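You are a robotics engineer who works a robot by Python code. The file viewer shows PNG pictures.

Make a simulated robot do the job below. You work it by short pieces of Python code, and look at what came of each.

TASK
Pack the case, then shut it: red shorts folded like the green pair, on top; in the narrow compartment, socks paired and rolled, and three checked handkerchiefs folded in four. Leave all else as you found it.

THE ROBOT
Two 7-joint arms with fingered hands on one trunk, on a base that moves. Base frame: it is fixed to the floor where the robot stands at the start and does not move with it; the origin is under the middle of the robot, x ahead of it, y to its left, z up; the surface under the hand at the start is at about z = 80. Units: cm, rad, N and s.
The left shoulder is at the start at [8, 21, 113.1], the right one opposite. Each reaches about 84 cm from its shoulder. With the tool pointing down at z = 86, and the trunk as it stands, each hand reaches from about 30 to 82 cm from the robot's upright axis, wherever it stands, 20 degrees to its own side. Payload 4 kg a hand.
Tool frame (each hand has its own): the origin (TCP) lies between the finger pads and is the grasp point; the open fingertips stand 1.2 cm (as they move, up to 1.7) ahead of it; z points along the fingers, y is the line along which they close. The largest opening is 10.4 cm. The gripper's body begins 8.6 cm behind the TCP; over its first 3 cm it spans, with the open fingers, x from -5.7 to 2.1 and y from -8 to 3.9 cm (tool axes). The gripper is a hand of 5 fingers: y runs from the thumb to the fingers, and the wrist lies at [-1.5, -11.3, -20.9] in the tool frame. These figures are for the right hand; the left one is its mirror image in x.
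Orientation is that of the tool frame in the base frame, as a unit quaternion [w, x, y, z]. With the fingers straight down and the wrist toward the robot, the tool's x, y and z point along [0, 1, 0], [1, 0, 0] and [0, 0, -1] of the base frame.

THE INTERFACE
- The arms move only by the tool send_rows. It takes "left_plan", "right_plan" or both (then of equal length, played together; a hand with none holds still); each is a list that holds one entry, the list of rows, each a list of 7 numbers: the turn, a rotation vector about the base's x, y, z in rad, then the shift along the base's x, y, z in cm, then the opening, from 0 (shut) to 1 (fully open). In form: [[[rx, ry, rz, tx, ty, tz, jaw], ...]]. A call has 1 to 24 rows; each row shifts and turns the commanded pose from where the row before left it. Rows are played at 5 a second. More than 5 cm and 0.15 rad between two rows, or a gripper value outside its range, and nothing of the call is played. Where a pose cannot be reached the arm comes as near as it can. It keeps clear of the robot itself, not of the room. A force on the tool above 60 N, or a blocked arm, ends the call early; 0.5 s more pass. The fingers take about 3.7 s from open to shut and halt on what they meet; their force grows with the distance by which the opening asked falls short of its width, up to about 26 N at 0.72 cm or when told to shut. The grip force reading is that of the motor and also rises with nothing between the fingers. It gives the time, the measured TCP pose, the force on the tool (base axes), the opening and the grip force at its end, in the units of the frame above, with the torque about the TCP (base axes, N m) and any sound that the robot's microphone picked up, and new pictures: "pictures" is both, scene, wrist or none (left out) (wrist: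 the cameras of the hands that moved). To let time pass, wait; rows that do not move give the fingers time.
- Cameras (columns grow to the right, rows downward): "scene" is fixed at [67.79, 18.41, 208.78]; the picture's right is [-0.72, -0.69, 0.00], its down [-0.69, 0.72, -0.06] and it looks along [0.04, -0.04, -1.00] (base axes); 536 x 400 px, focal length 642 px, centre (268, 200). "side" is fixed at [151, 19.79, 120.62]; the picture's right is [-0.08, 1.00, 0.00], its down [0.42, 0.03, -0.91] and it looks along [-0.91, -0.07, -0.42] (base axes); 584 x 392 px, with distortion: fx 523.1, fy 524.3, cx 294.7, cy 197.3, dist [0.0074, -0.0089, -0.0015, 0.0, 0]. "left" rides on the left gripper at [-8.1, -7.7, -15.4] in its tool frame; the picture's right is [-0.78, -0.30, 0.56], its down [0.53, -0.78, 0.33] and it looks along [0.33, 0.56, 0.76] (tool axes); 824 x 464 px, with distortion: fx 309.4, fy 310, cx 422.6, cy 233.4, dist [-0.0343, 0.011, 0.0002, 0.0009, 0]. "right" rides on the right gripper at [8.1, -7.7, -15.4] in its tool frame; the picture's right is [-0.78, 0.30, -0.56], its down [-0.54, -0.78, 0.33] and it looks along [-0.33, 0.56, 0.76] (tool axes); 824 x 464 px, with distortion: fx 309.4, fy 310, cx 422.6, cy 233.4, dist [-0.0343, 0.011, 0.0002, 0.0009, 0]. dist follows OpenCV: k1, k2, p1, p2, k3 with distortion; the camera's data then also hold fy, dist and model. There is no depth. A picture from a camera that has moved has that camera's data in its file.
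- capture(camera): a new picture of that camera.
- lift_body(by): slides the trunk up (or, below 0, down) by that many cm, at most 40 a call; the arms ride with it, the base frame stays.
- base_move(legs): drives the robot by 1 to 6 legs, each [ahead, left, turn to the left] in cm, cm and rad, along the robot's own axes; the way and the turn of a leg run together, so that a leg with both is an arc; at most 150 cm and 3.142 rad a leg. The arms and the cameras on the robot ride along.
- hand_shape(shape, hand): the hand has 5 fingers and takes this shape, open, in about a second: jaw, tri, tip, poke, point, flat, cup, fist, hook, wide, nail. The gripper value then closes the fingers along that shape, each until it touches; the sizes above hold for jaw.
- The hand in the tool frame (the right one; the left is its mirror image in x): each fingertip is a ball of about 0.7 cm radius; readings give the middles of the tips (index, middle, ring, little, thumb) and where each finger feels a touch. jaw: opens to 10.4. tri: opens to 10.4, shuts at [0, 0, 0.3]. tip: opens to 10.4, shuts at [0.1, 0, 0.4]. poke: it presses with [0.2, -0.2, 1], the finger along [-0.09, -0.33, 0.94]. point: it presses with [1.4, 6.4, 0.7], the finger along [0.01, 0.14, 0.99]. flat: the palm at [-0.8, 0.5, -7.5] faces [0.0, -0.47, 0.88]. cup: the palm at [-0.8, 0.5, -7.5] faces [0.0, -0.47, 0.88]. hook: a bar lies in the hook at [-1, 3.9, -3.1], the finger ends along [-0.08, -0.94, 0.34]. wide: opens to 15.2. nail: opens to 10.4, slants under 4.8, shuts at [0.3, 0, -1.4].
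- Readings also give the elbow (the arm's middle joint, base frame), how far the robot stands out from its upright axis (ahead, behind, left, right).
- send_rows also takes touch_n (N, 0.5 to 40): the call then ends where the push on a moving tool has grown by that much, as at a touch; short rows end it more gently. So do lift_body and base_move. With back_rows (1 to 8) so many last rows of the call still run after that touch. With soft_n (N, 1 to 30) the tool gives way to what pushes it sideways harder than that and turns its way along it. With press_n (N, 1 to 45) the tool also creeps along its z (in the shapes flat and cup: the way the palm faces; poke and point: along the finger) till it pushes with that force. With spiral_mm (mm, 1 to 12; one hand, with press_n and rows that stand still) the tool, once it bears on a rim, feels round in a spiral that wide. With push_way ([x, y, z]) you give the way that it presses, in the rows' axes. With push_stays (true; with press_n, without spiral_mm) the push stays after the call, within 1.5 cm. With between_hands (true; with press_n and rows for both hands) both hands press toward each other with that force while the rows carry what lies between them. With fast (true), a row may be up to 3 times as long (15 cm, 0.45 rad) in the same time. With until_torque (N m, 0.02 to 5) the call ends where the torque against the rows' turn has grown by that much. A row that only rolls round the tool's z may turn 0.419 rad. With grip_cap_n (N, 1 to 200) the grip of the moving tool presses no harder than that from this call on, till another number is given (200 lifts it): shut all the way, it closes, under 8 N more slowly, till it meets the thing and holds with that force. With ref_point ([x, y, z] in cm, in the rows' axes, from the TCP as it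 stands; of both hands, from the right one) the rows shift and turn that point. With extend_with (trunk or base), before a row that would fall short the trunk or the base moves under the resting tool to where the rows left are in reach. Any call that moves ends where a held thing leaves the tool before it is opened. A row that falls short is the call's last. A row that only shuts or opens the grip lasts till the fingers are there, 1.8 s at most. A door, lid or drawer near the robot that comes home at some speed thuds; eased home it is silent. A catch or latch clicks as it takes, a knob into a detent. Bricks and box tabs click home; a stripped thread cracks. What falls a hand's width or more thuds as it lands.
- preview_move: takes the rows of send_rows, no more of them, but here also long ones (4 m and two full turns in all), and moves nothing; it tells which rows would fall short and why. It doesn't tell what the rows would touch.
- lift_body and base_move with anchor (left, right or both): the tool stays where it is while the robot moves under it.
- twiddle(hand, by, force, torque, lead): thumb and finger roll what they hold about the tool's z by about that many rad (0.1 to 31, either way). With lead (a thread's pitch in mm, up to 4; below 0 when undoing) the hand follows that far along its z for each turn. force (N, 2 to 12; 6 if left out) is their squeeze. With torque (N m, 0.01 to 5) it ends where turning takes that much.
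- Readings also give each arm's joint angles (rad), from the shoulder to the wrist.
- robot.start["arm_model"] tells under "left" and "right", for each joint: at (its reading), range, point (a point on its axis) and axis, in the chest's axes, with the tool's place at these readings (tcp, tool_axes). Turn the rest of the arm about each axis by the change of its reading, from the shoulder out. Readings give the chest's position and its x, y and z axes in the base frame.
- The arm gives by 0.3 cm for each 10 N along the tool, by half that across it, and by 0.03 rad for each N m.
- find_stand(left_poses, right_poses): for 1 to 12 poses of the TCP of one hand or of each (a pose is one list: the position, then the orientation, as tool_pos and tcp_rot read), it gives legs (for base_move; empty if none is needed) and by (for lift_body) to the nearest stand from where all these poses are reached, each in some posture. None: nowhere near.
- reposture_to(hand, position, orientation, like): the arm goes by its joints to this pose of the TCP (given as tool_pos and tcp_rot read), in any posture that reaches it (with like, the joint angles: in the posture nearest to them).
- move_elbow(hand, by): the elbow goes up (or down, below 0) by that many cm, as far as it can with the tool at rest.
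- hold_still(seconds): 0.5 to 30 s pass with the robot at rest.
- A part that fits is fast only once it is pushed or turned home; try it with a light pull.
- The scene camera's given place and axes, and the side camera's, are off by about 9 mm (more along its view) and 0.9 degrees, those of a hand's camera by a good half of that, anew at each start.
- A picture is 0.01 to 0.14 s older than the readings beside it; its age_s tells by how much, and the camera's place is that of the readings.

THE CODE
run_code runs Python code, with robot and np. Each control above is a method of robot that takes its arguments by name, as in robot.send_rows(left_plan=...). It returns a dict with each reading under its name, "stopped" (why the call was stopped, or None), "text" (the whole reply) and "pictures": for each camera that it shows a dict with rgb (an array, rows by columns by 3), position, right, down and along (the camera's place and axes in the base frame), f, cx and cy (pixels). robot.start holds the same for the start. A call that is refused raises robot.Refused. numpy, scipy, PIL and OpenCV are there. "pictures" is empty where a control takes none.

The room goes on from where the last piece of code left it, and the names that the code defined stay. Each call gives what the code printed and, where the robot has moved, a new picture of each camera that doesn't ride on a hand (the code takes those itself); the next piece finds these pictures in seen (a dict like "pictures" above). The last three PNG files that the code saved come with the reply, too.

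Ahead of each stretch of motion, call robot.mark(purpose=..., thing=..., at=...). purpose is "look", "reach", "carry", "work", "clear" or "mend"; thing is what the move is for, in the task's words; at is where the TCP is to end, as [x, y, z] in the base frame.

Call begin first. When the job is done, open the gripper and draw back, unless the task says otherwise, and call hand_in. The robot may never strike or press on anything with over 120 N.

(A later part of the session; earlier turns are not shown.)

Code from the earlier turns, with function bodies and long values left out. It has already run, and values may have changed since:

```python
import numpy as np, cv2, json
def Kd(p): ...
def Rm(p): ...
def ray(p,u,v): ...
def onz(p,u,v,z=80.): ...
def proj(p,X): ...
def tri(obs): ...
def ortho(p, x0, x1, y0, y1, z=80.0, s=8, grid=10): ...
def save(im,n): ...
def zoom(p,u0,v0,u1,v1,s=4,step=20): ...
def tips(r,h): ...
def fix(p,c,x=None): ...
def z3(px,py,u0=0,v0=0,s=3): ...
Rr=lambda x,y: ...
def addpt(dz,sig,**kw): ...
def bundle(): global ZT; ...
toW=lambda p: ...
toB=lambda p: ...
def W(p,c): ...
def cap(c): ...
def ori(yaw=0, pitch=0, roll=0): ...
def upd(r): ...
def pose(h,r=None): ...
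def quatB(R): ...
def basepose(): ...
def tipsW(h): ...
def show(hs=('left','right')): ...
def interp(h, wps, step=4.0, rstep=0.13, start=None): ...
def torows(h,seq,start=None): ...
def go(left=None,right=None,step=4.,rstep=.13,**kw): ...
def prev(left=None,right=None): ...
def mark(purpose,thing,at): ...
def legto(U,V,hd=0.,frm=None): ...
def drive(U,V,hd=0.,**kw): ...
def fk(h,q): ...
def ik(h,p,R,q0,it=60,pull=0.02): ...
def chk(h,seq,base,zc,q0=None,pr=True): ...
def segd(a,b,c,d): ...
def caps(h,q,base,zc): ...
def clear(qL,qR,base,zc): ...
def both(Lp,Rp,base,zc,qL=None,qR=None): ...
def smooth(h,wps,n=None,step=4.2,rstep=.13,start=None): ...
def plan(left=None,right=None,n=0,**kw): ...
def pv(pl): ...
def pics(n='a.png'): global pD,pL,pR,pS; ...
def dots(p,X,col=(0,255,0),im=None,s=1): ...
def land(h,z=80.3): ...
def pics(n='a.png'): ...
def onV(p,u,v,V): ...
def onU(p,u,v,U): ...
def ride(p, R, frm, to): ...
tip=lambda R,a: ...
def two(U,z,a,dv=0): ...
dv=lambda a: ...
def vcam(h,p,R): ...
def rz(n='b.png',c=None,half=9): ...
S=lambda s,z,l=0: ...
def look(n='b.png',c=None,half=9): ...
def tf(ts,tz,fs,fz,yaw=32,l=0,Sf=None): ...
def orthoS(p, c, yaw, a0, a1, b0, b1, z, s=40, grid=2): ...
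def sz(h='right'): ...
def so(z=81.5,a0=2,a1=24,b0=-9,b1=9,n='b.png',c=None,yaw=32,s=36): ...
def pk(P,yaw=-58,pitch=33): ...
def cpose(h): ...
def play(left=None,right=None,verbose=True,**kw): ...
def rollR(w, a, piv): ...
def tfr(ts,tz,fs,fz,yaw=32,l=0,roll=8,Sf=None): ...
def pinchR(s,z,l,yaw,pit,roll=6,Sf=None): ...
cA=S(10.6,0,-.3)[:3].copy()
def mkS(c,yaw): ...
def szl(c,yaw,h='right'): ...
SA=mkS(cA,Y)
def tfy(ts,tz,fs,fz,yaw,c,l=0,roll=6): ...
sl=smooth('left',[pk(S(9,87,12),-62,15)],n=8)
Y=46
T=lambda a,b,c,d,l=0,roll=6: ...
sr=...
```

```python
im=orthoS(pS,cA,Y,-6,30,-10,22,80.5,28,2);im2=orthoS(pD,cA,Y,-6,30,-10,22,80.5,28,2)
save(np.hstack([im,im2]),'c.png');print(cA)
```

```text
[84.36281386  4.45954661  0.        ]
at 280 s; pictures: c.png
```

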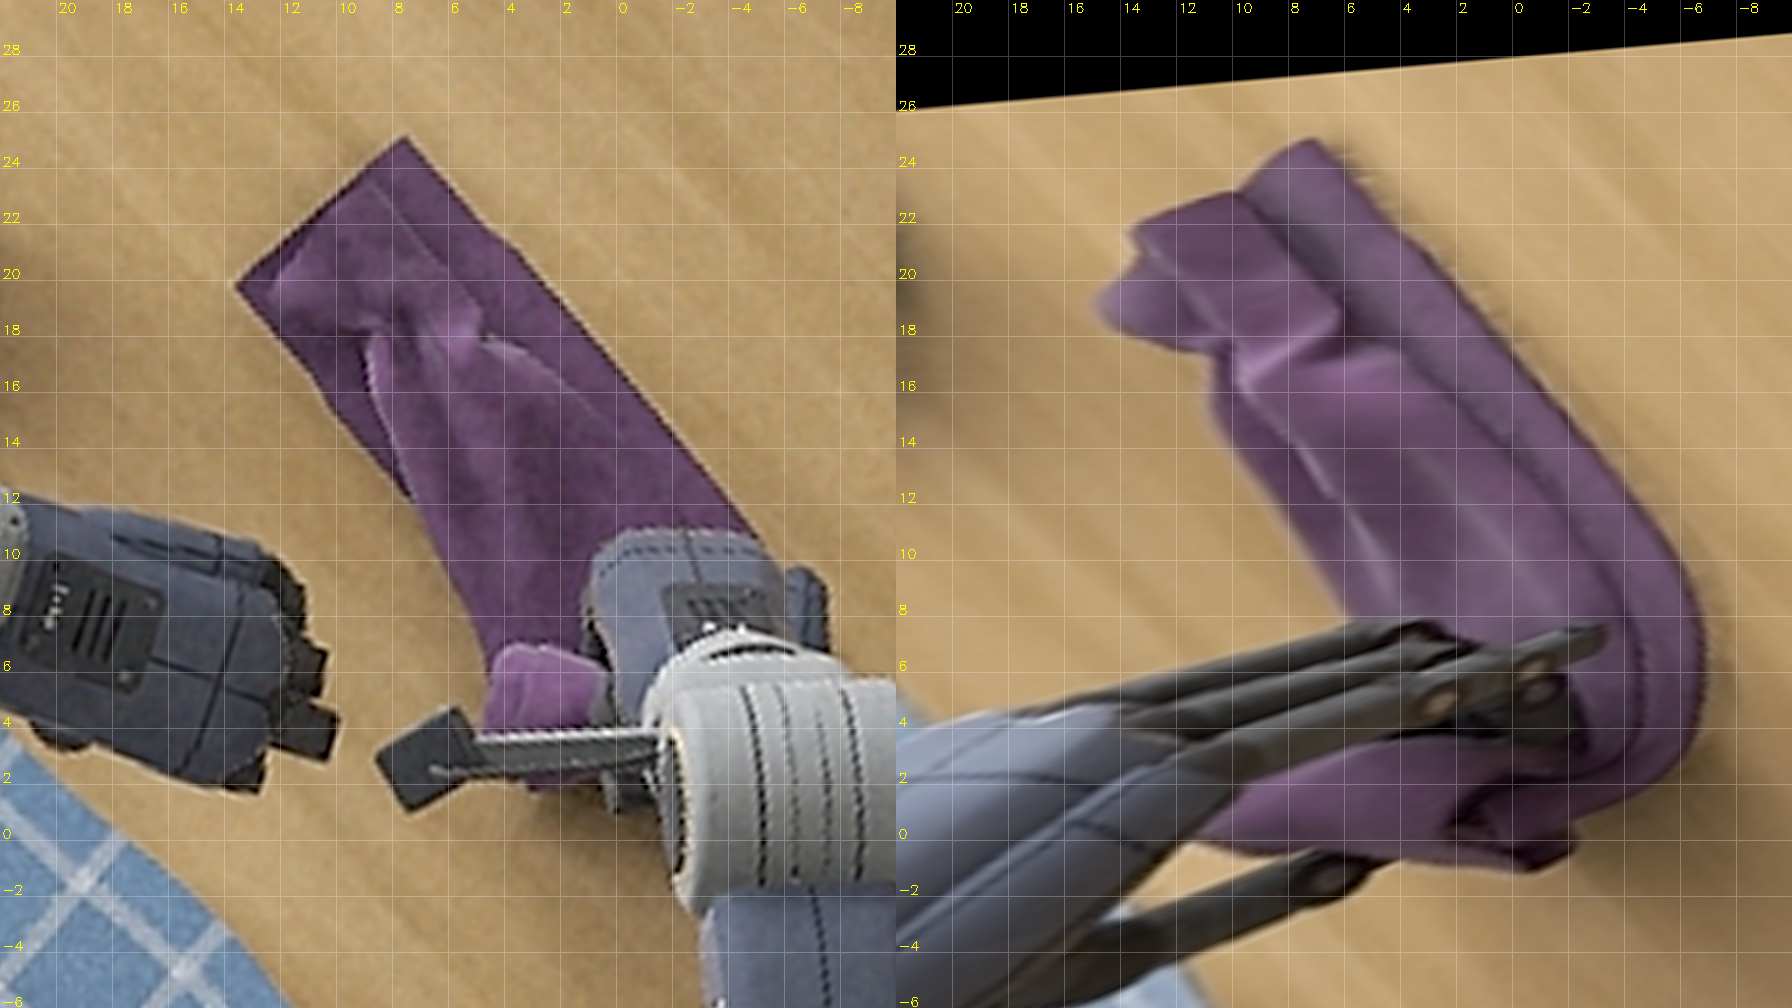

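```python
SA=mkS(cA,46)
mark('work','socks',SA(6,83.3,.5))
sr=interp('right',[(*pinchR(3.3,82.0,.1,46,-18,6,SA),3)])
sr+=smooth('right',[pinchR(4.0,83.2,.1,55,-33,6,SA),pinchR(6.0,83.2,.3,70,-50,5,SA)],n=9,start=sr[-1])
sl=smooth('left',[pk((73,22,89),-25,12)],n=7)
pv({'left':sl+[sl[-1]]*(len(sr)-len(sl)),'right':sr})
play(left=sl,right=sr);szl(cA,46);look('b.png',c=SA(6,82.5),half=9)
```

```text
12 rows: every row is in reach
left fingertips at the last pose, as now bent (base frame): [[62.9, 42.0, 89.0], [61.6, 43.4, 93.8], [61.3, 45.1, 94.6], [61.2, 46.3, 95.1], [61.6, 41.9, 93.3]]
right fingertips at the last pose, as now bent (base frame): [[81.4, 35.1, 82.0], [83.1, 35.2, 81.7], [84.7, 35.1, 82.0], [86.3, 37.7, 80.5], [82.0, 33.3, 84.4]]
left p [72.38 22.53 89.39] y [ 0.89 -0.41  0.21] z [ 0.19 -0.08 -0.98] open 0.0 grip 0.0 F [ 1.5 -0.6  1.2] elb [35. 44. 94.] q [ 0.74  0.48 -1.41  1.92  0.47 -1.1   0.04]
right p [88.44  9.29 83.55] y [ 0.16  0.63 -0.76] z [-0.31 -0.7  -0.64] open 1.94 grip 7.5 F [4.2 0.9 3. ] elb [ 75.  -6. 112.] q [ 0.21  1.28 -1.6   0.59  1.4  -1.55 -0.44]
base [30.965  7.901  0.376] chest z 121.58 t 283.4 stopped None
[(6.5, 1.3, 82.3), (7.4, -0.1, 82.1), (8.1, -1.6, 82.5), (11.1, -1.9, 80.9), (5.5, 0.1, 84.5)]
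at 283 s; pictures: scene, side, b.png
```

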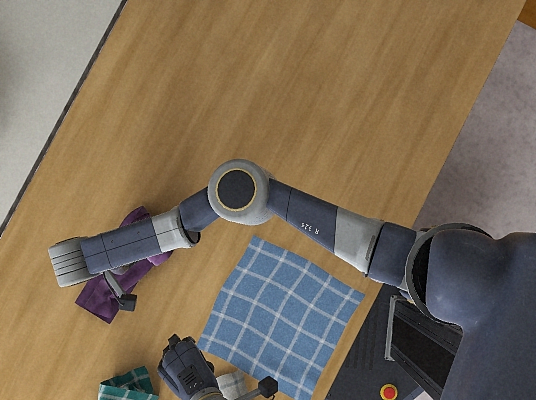

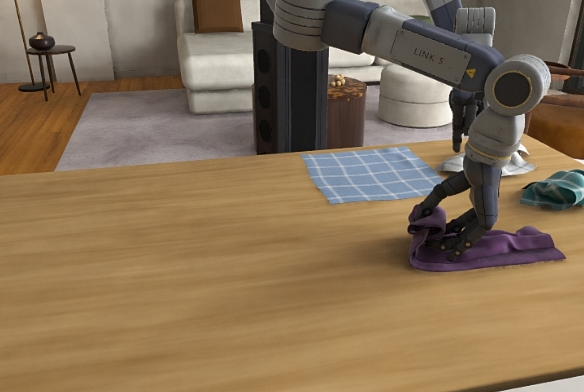

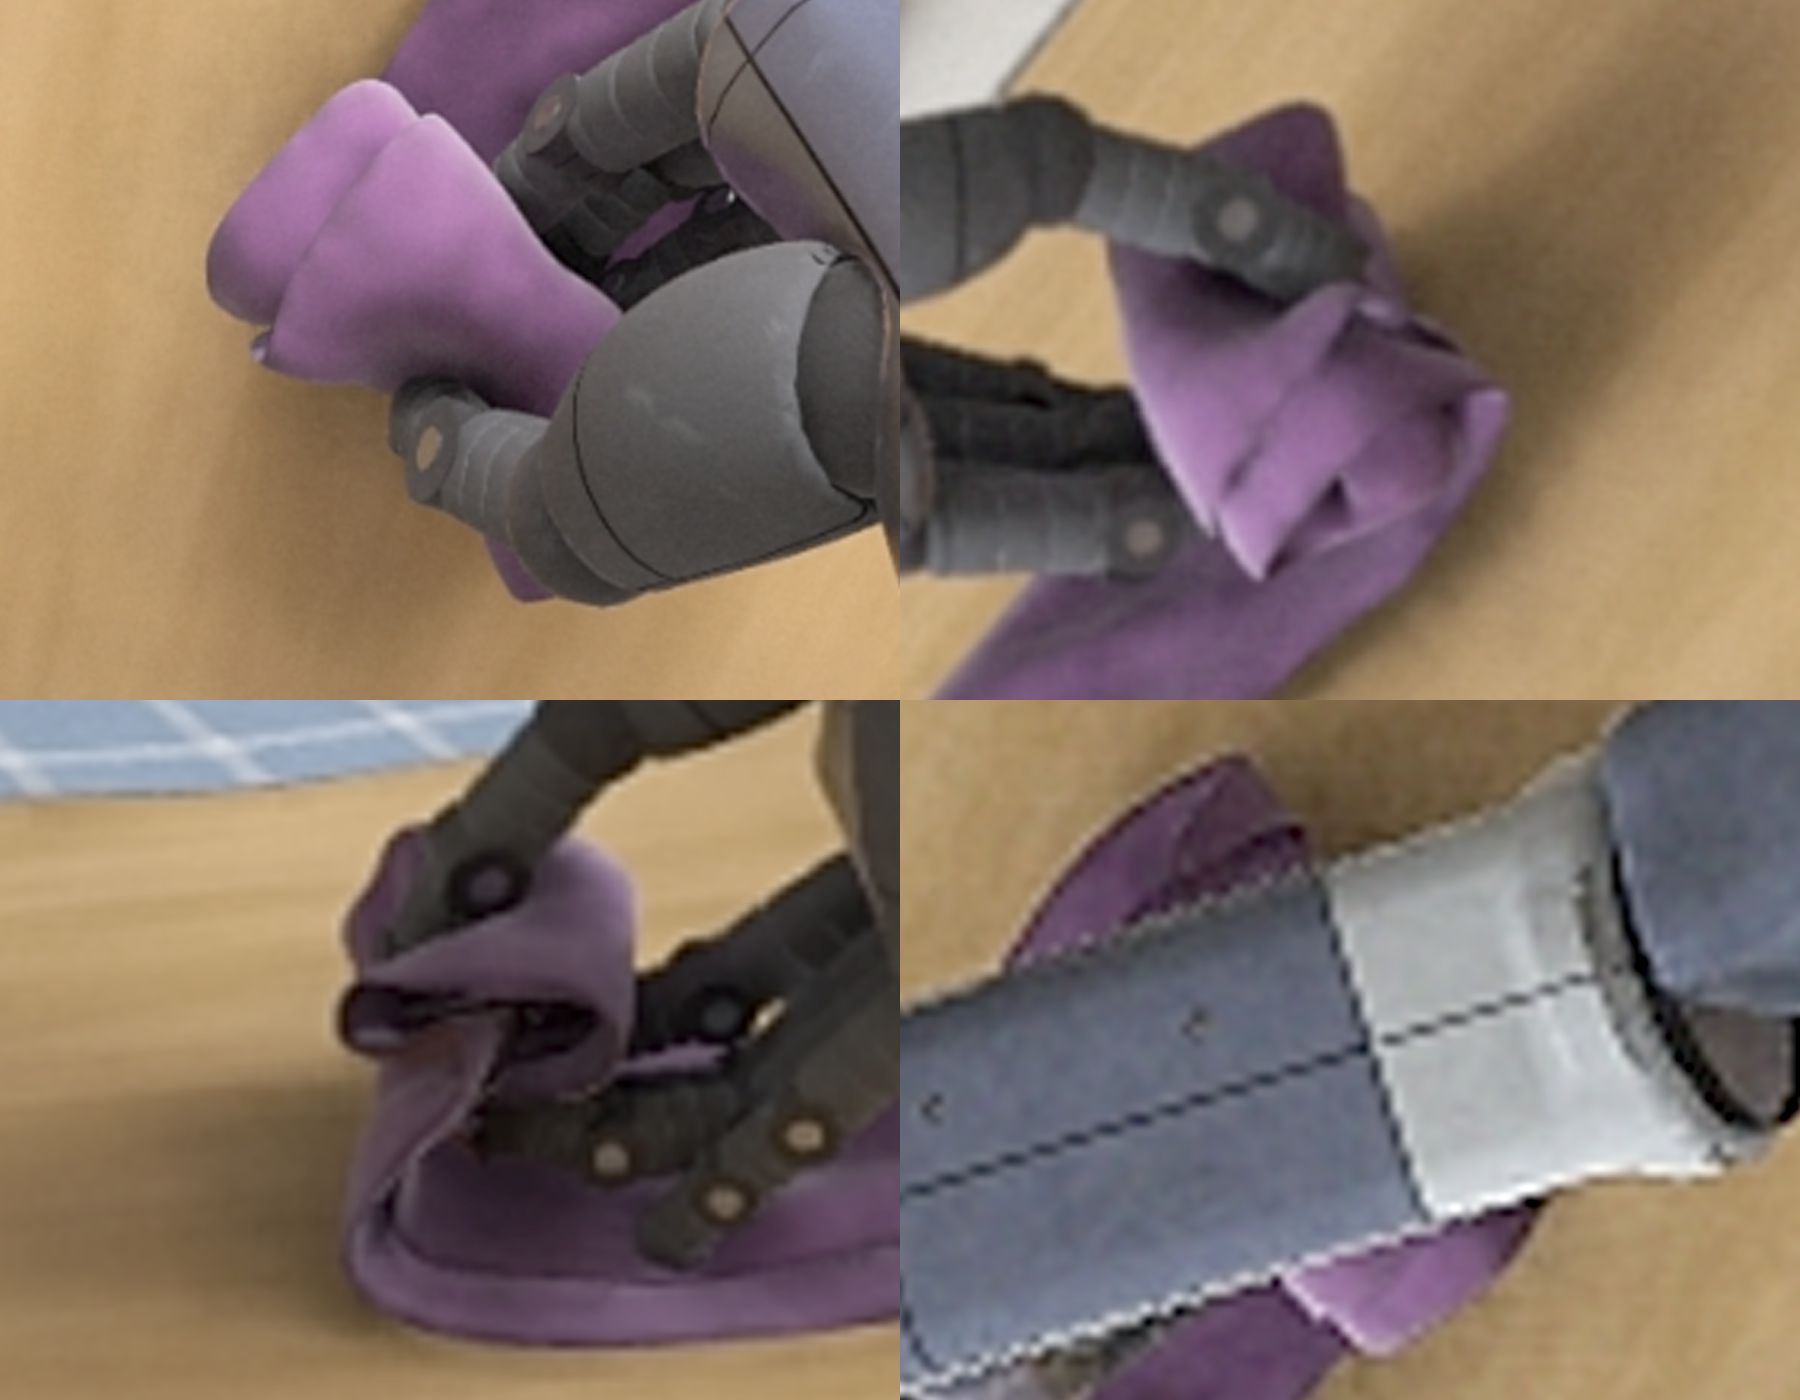

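```python
cB=tipsW('right')[4].copy();cB[2]=0;Y=72;SB=mkS(cB,Y)
T=lambda a,b,c,d,l=0,roll=3:tfy(a,b,c,d,Y,cB,l,roll)
sr=interp('right',[(*T(0.1,84.6,3.3,82.1),3),(*T(0.5,84.3,5.2,82.0),3),(*T(1.0,83.5,6.6,82.0),3)])
play(right=sr);szl(cB,Y);look('b.png',c=SB(2,82.5),half=9)
so(82.5,-6,16,n='c.png',c=cB,yaw=Y)
```

```text
right p [89.32 12.12 83.  ] y [ 0.29  0.93 -0.24] z [-0.12 -0.21 -0.97] open 4.34 grip 0.1 F [ 0.7 -0.1 -1.7] elb [ 72. -18. 108.] q [ 0.68  1.14 -1.51  1.15  1.37 -1.09 -0.44]
base [30.965  7.901  0.376] chest z 121.56 t 285.7 stopped None
[(6.6, 0.7, 81.9), (6.6, -1.1, 81.8), (6.7, -2.8, 82.2), (7.1, -4.4, 83.2), (0.8, -0.1, 83.5)]
at 286 s; pictures: scene, side, b.png, c.png
```

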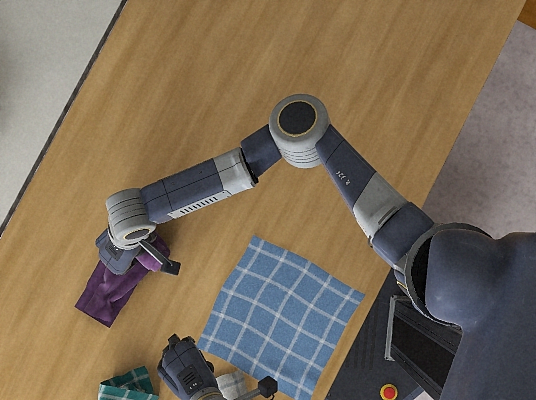

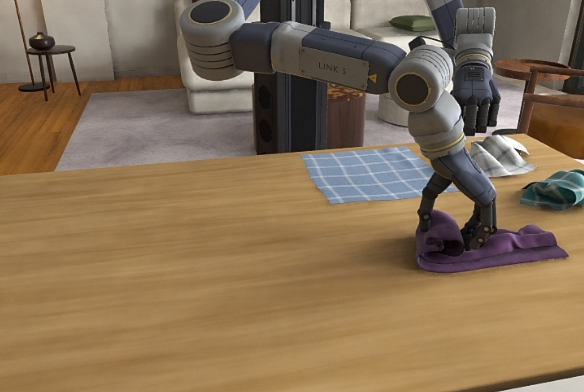

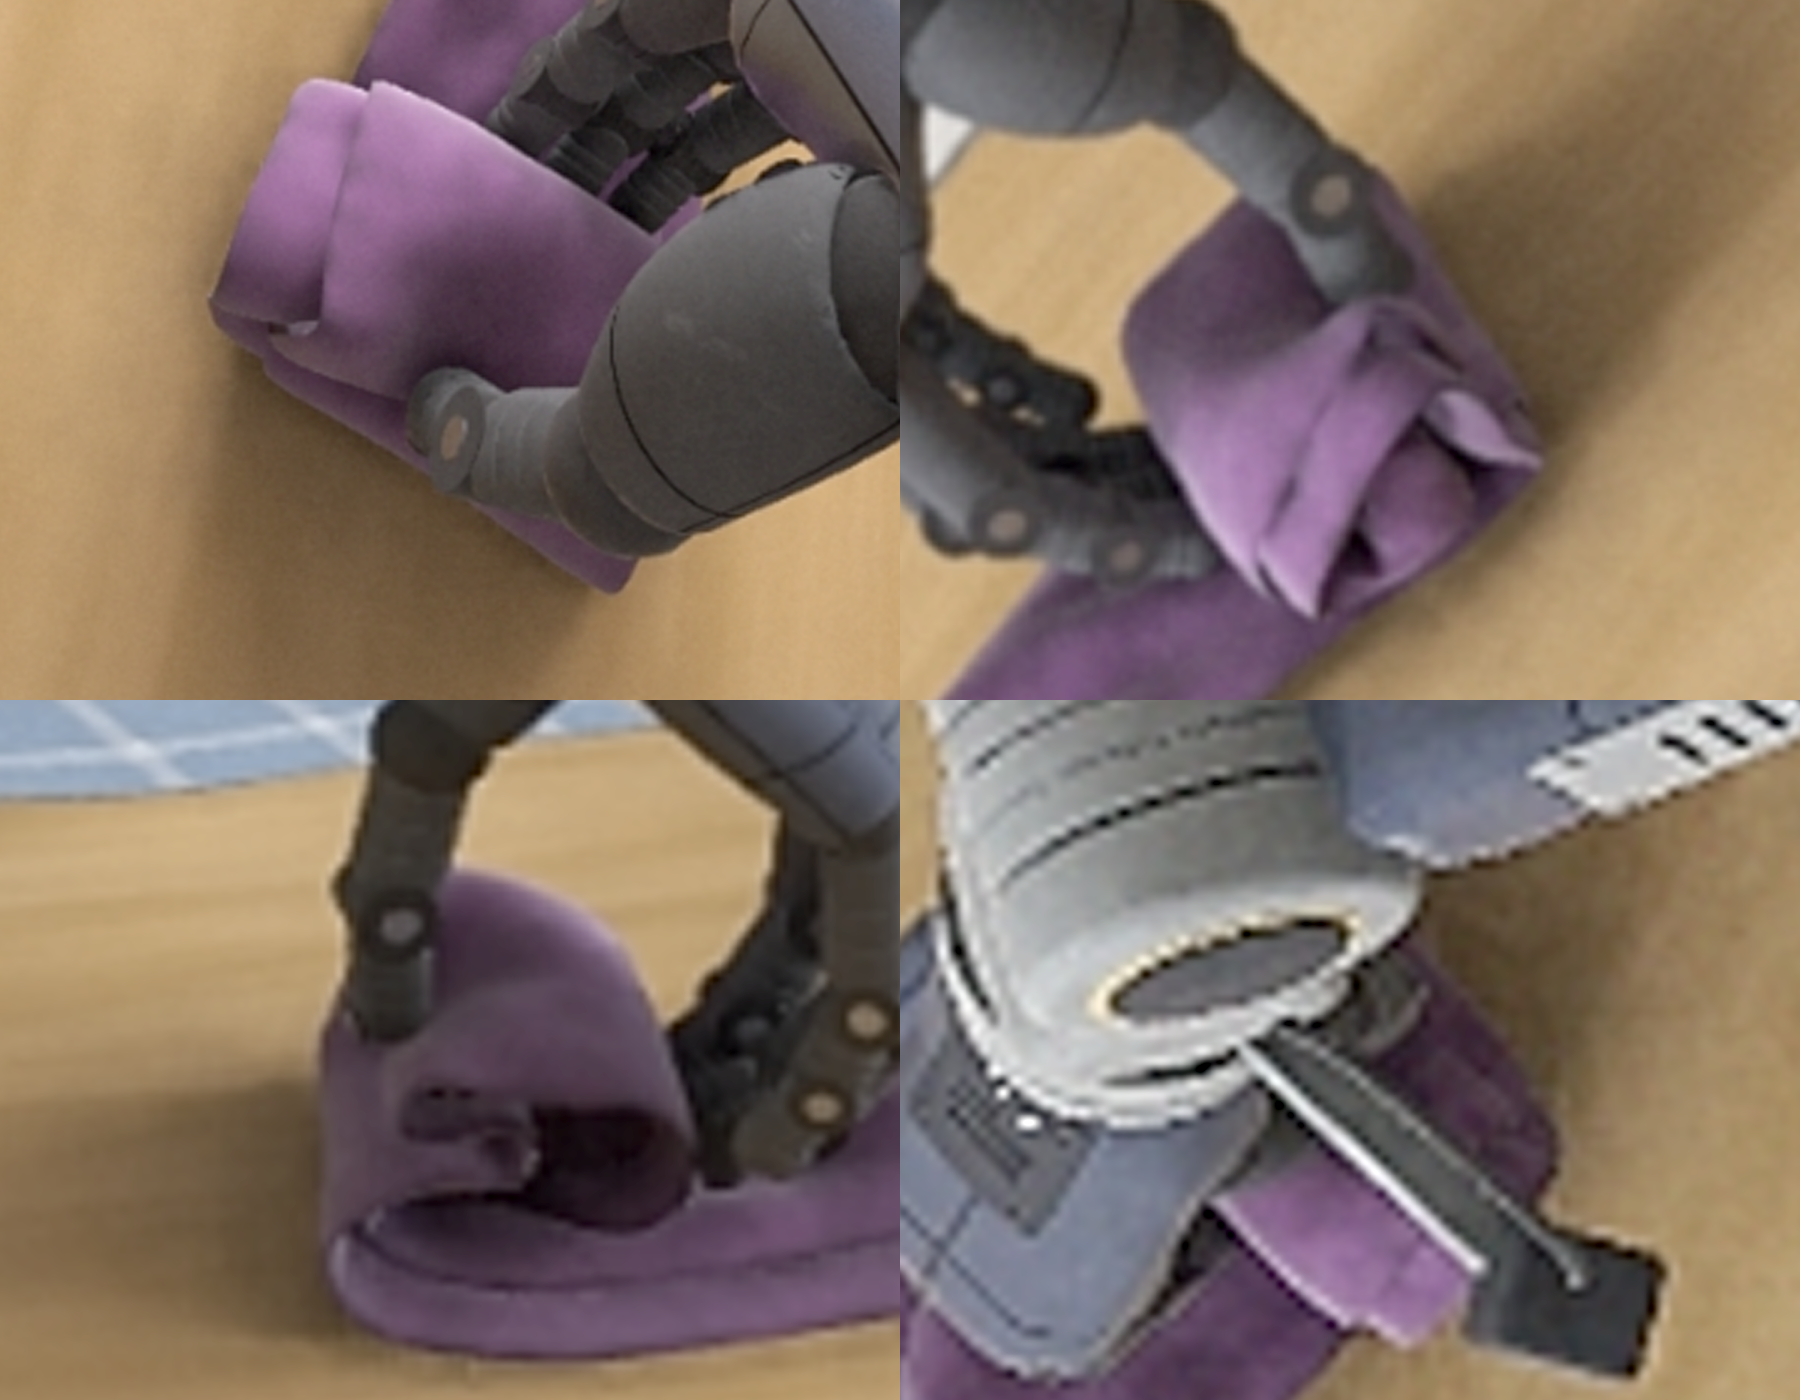

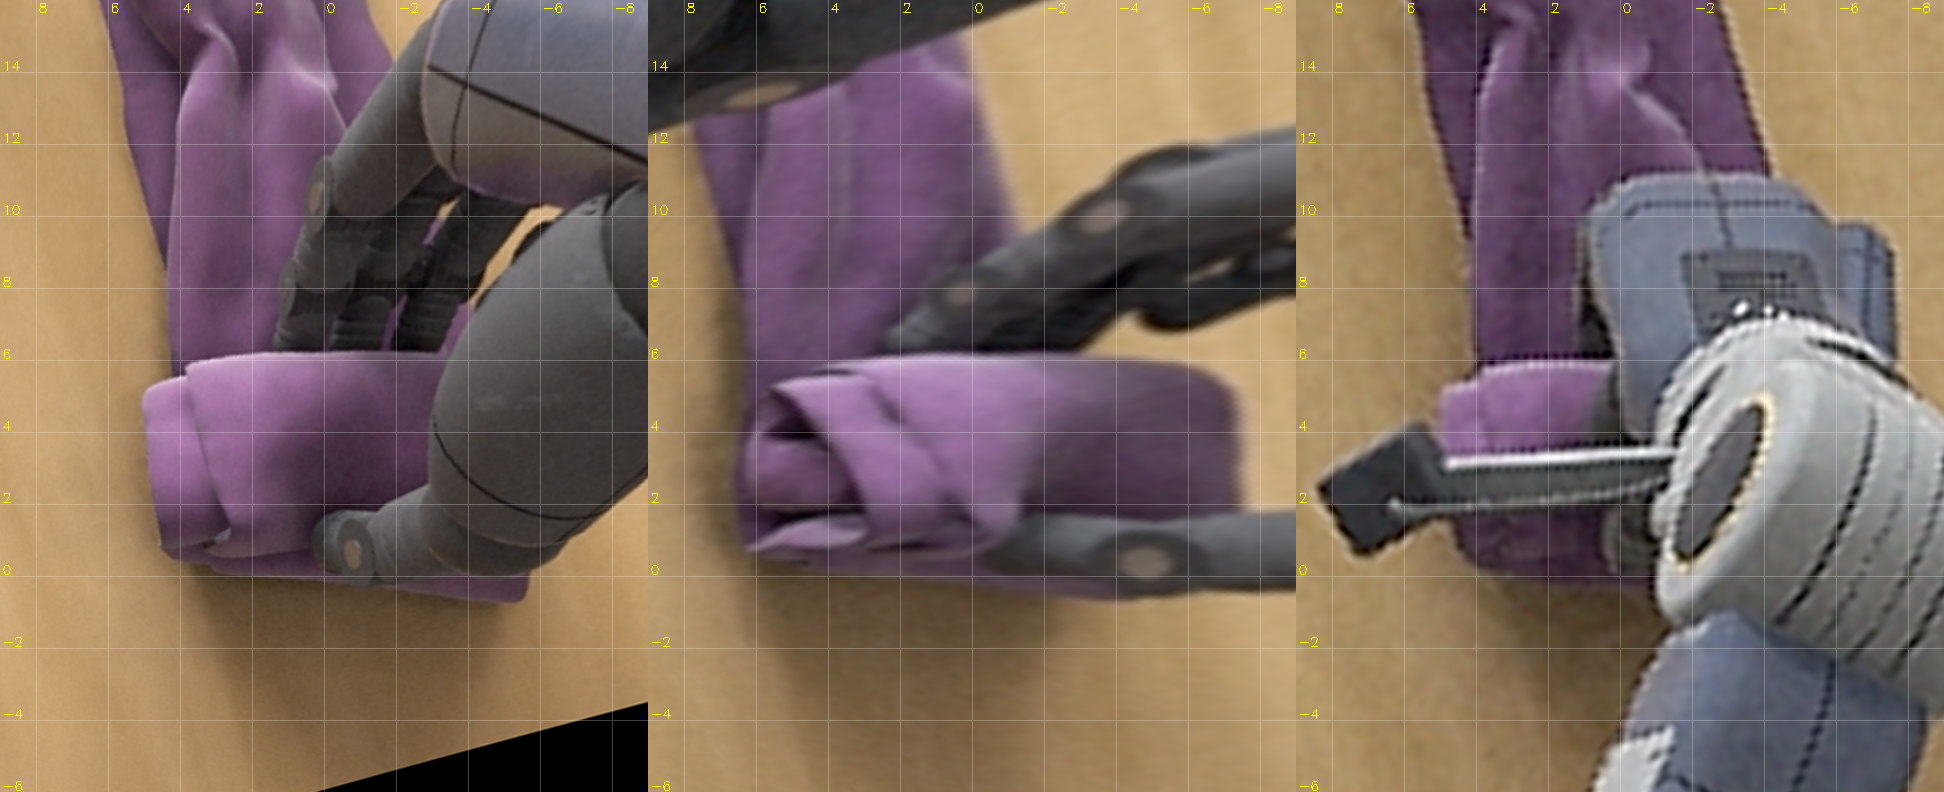

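```python
Y=74;SB=mkS(cB,Y);T=lambda a,b,c,d,l=0,roll=0:tfy(a,b,c,d,Y,cB,l,roll)
mark('work','socks',SB(3,82.7))
sr=interp('right',[(*T(0.3,85.3,7.6,84.0),2),(*T(-1.9,84.2,7.6,85.3),2),(*T(-1.7,81.05,6.8,84.9,.2),4),(*T(0.2,81.1,5.5,84.0,.2),4),(*T(1.4,81.5,4.6,83.3,.2),3)])
pv({'right':sr});print(chk('right',sr[::3],basepose(),121.6,pr=False).round(2))
play(right=sr);szl(cB,Y);look('b.png',c=SB(3,82.5),half=9)
```

```text
16 rows: every row is in reach
right fingertips at the last pose, as now bent (base frame): [[81.1, 39.0, 83.9], [82.8, 39.0, 83.9], [84.5, 38.8, 84.2], [86.0, 38.4, 85.4], [81.8, 33.9, 80.9]]
[[  0.     0.     0.84 105.99]
 [  0.     0.     0.9  101.61]
 [  0.     0.     0.91  96.63]
 [  0.     0.     0.91  94.11]
 [  0.     0.     0.89  93.44]
 [  0.     0.     0.87  93.18]]
right p [88.69 11.25 82.7 ] y [0.23 0.82 0.52] z [ 0.15  0.5  -0.86] open 2.54 grip 8.2 F [-0.5 -0.7  0.2] elb [ 57. -22.  96.] q [ 1.15  0.62 -1.31  1.24  1.78 -0.89 -1.42]
base [30.965  7.901  0.376] chest z 121.62 t 289.5 stopped None
[(4.4, 0.9, 83.2), (4.6, -0.9, 83.4), (4.2, -2.6, 83.5), (3.7, -4.1, 84.6), (1.4, 0.2, 81.6)]
at 290 s; pictures: scene, side, b.png
```

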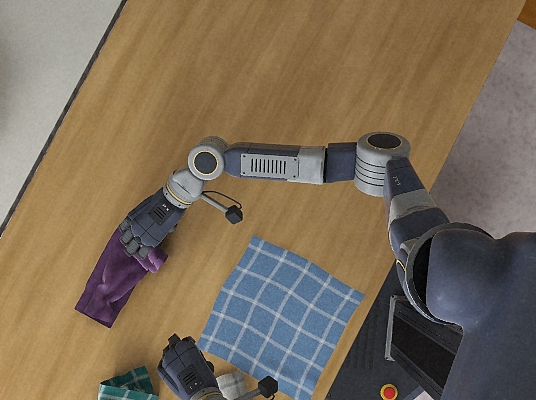

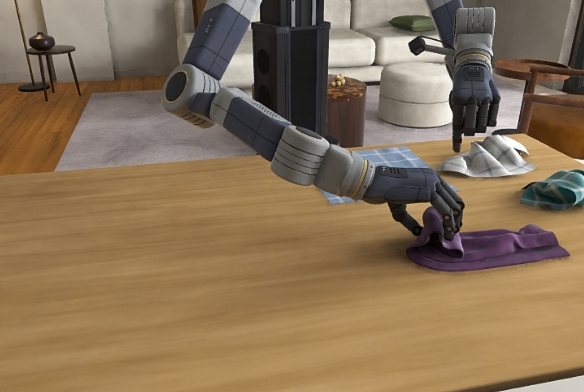

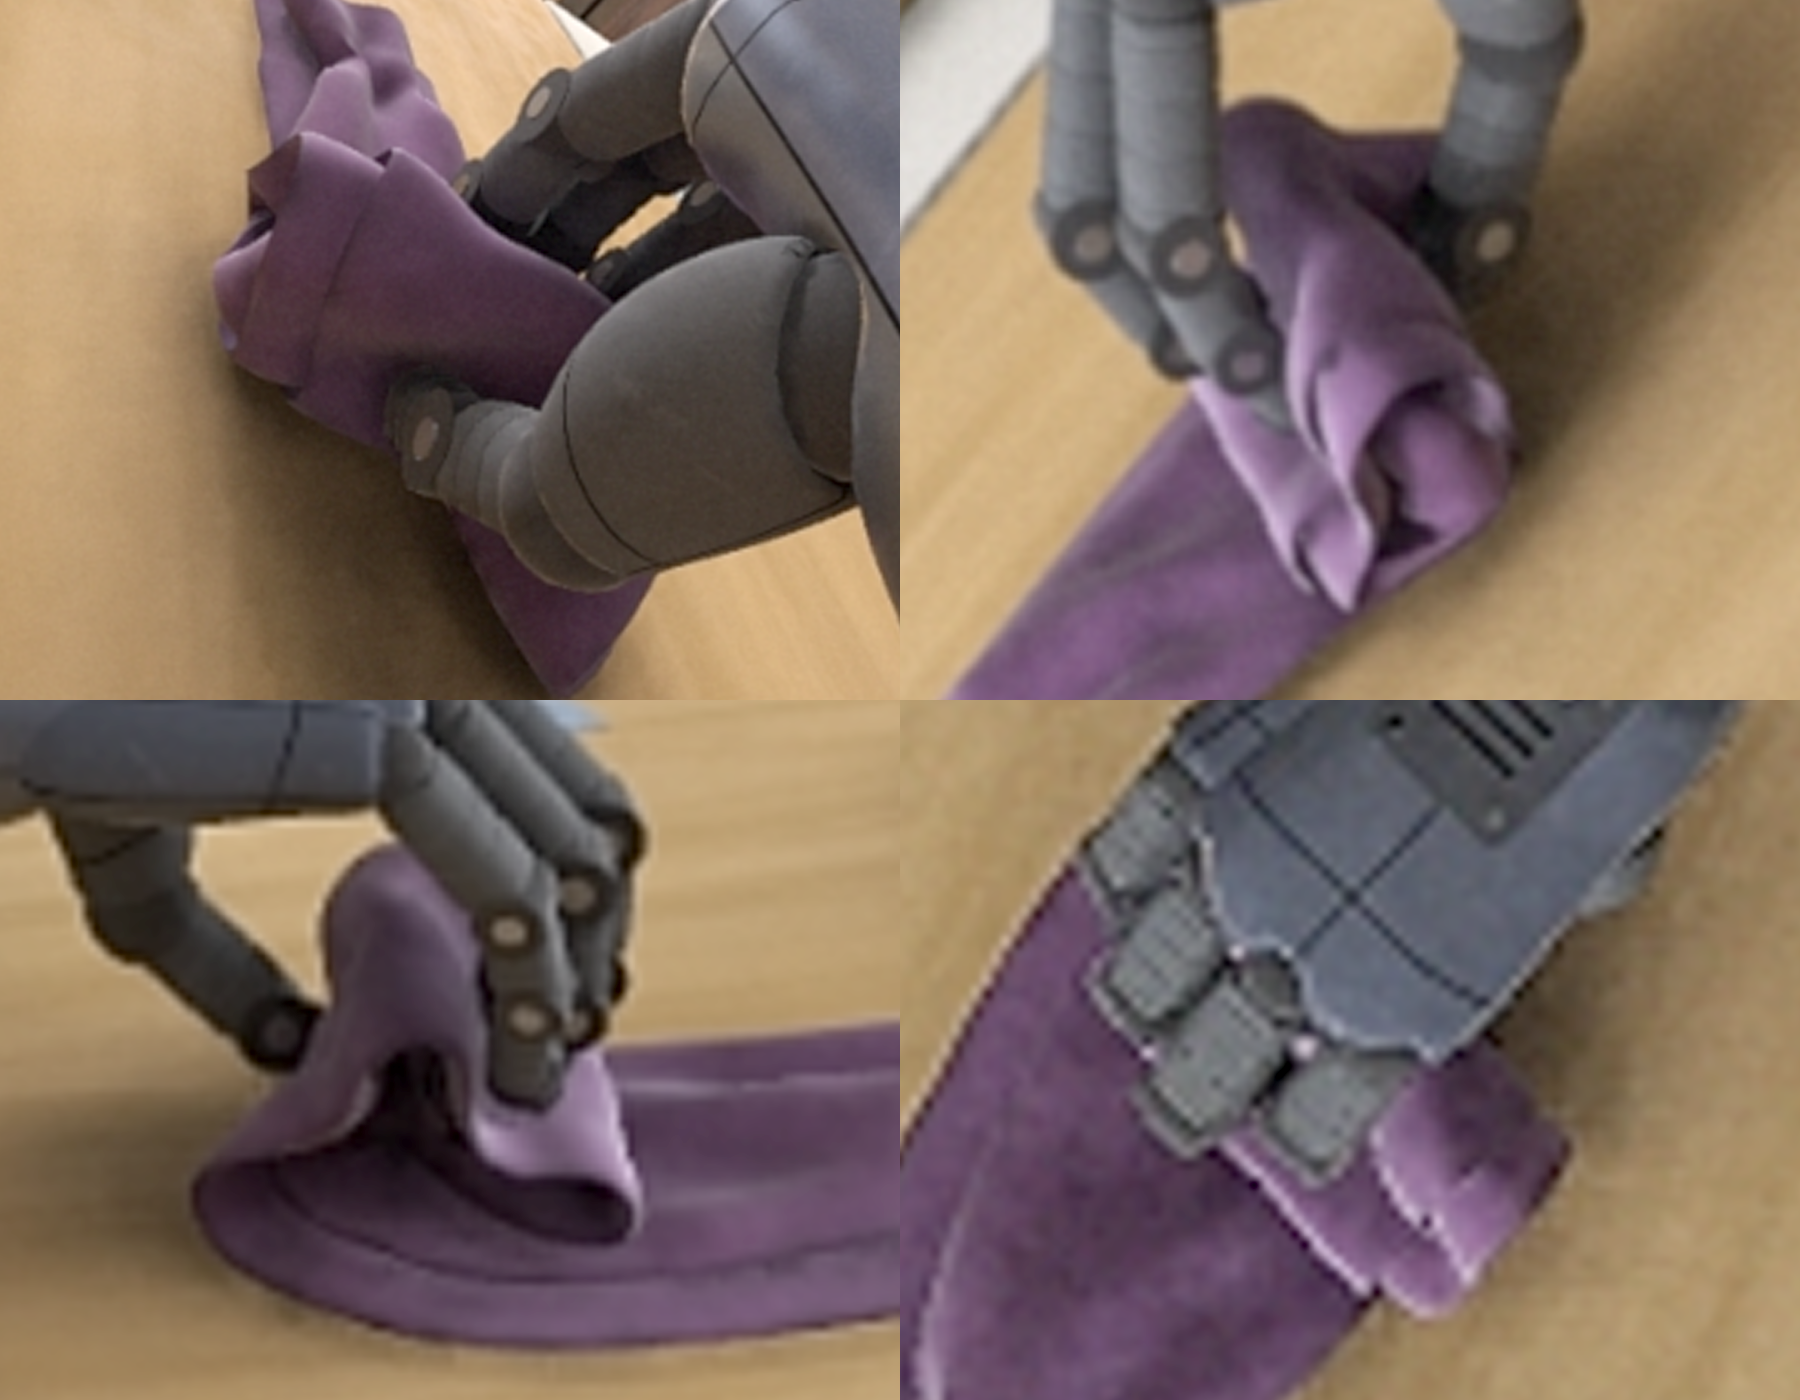

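```python
def pinJ(s,z,l,yaw,pit,j=.14,roll=0,Sf=None):
    w=pinchR(s,z,l,yaw,pit,roll,Sf);return (w[0],w[1],j)
sr=smooth('right',[pinJ(2.6,84.0,.2,75,8,Sf=SB),pinJ(2.4,84.6,.2,77,-25,Sf=SB),pinJ(4.6,83.7,.4,80,-50,Sf=SB)],n=14)
pv({'right':sr})
play(right=sr);szl(cB,Y);look('b.png',c=SB(4.5,82.8),half=9)
```

```text
14 rows: every row is in reach
right fingertips at the last pose, as now bent (base frame): [[80.8, 38.9, 82.5], [82.5, 39.2, 82.5], [84.2, 39.4, 83.0], [85.6, 40.6, 83.6], [81.6, 37.1, 85.0]]
right p [89.04 13.26 83.9 ] y [ 0.11  0.63 -0.77] z [-0.14 -0.75 -0.64] open 0.91 grip 0.0 F [ 3.7  1.7 -1.5] elb [ 75.  -2. 113.] q [ 0.08  1.3  -1.62  0.54  1.36 -1.51 -0.52]
base [30.968  7.91   0.376] chest z 121.63 t 293.6 stopped None
[(5.4, 1.1, 82.7), (5.5, -0.6, 82.7), (5.6, -2.3, 83.3), (6.7, -3.7, 84.0), (3.7, 0.3, 84.9)]
at 294 s; pictures: scene, side, b.png
```

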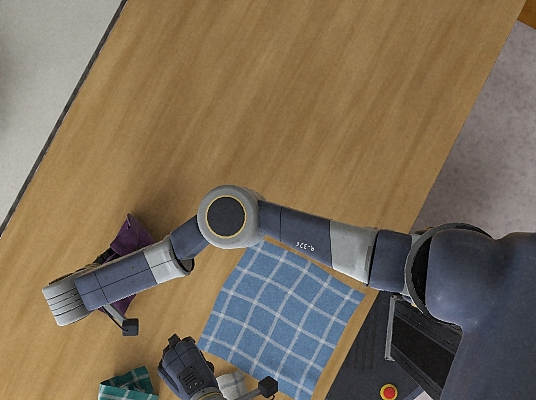

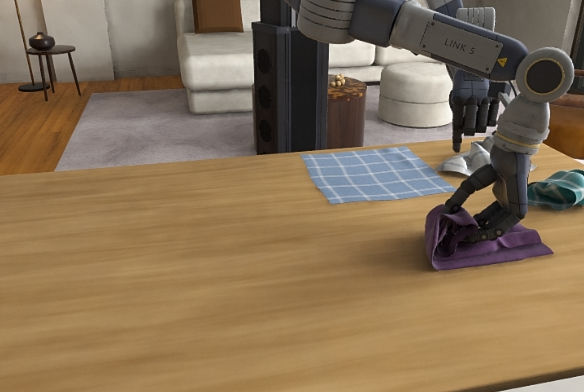

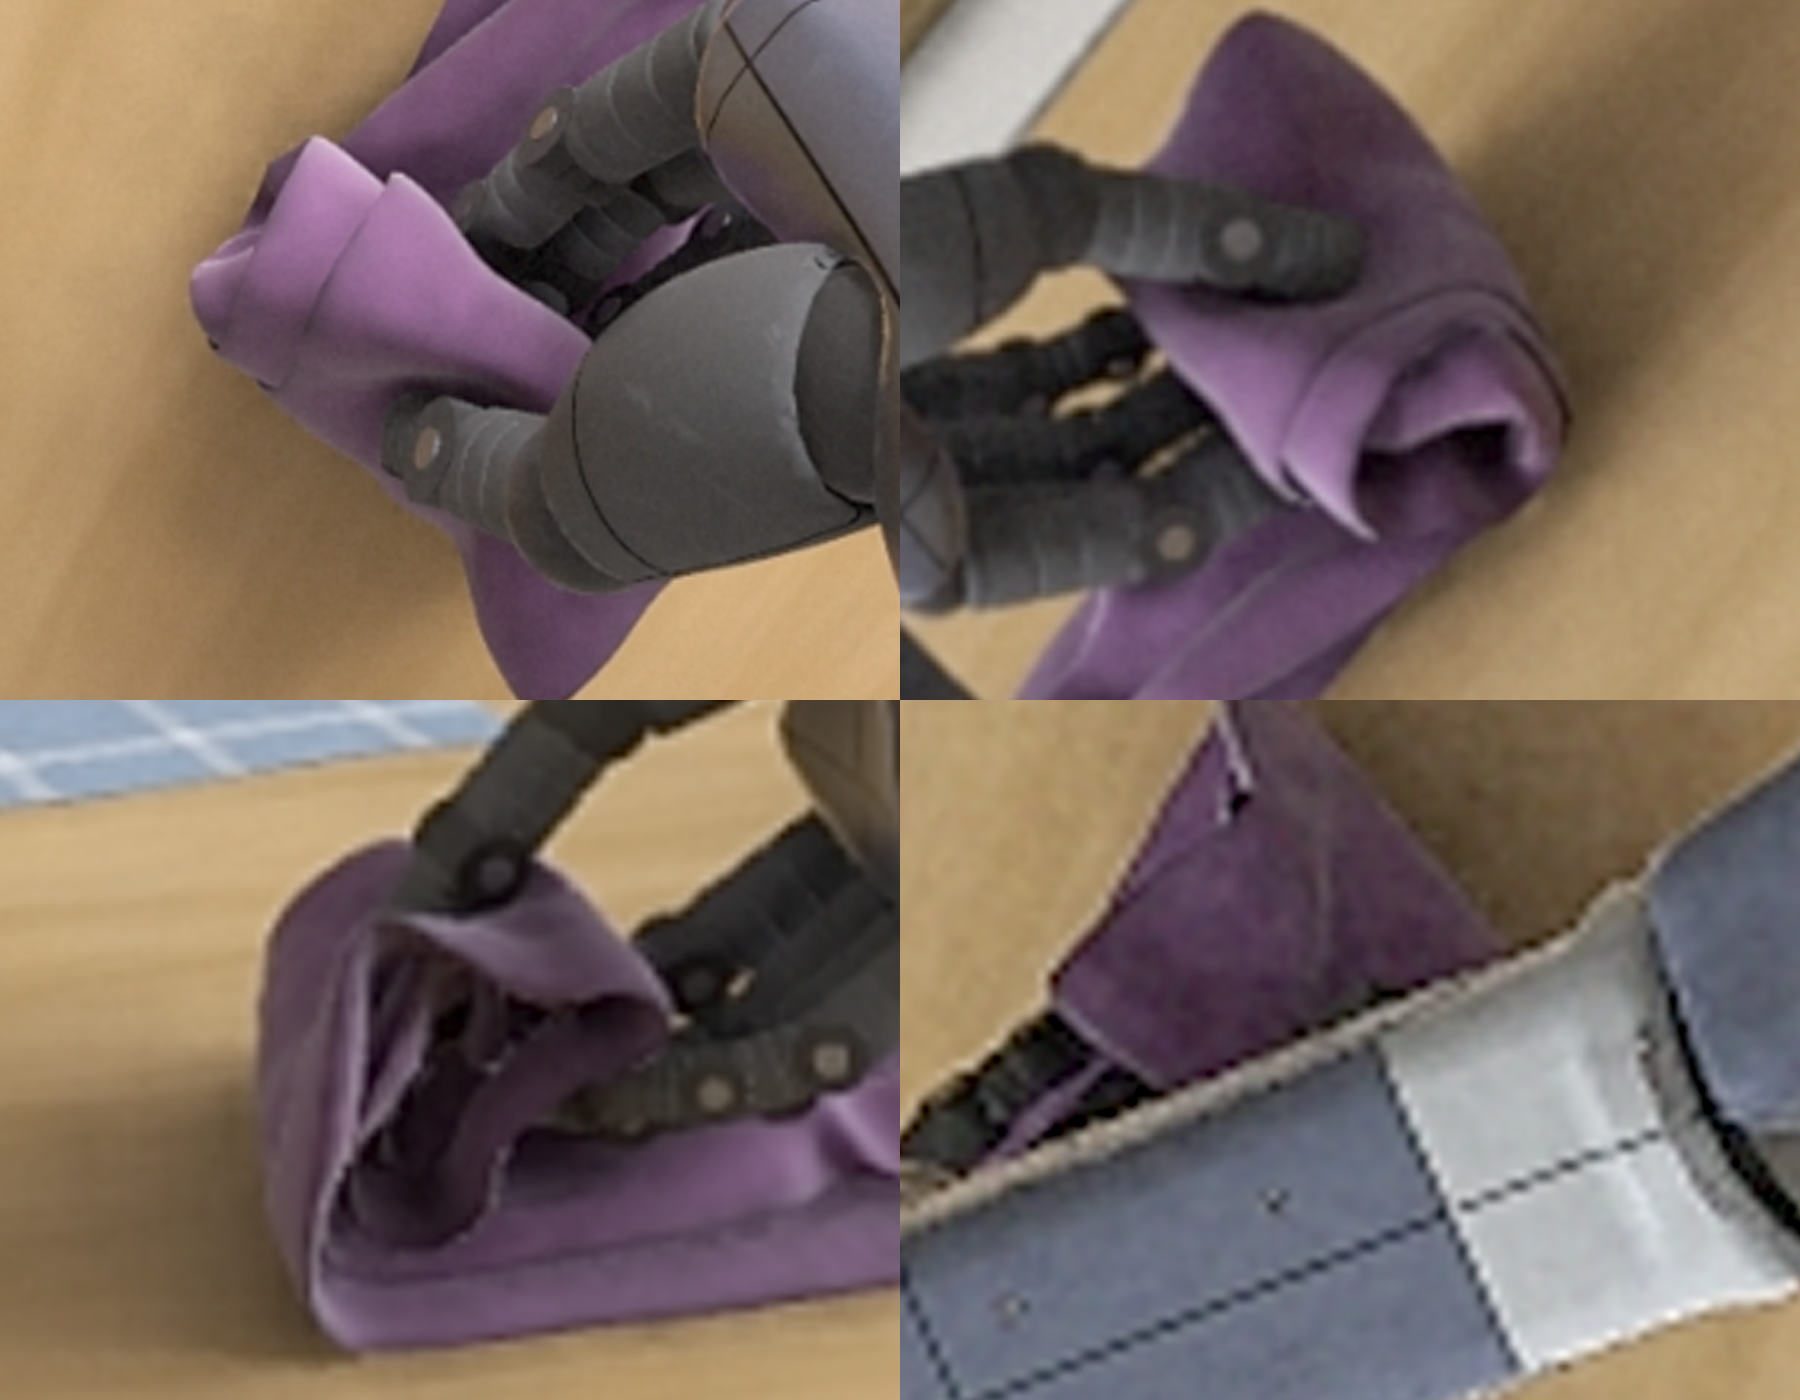

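```python
cC=tipsW('right')[4].copy();cC[2]=0;Y=80;SC=mkS(cC,Y)
T=lambda a,b,c,d,l=0,roll=0:tfy(a,b,c,d,Y,cC,l,roll)
sr=interp('right',[(*T(0.5,85.0,3.7,82.4),3),(*T(1.6,84.8,5.8,82.2),3),(*T(2.8,84.2,7.8,82.4),3)])
play(right=sr);szl(cC,Y);look('b.png',c=SC(3,82.5),half=9)
so(82.5,-6,16,n='c.png',c=cC,yaw=Y)
```

```text
right p [89.92 17.41 83.64] y [ 0.17  0.94 -0.31] z [-0.05 -0.31 -0.95] open 3.7 grip 0.1 F [ 2.3  0.  -1.8] elb [ 74. -12. 111.] q [ 0.44  1.22 -1.52  0.98  1.4  -1.13 -0.5 ]
base [30.965  7.901  0.376] chest z 121.54 t 296.0 stopped None
[(7.8, 0.5, 82.3), (7.7, -1.2, 82.4), (8.0, -2.9, 82.8), (8.5, -4.4, 84.0), (2.7, -0.2, 84.2)]
at 296 s; pictures: scene, side, b.png, c.png
```

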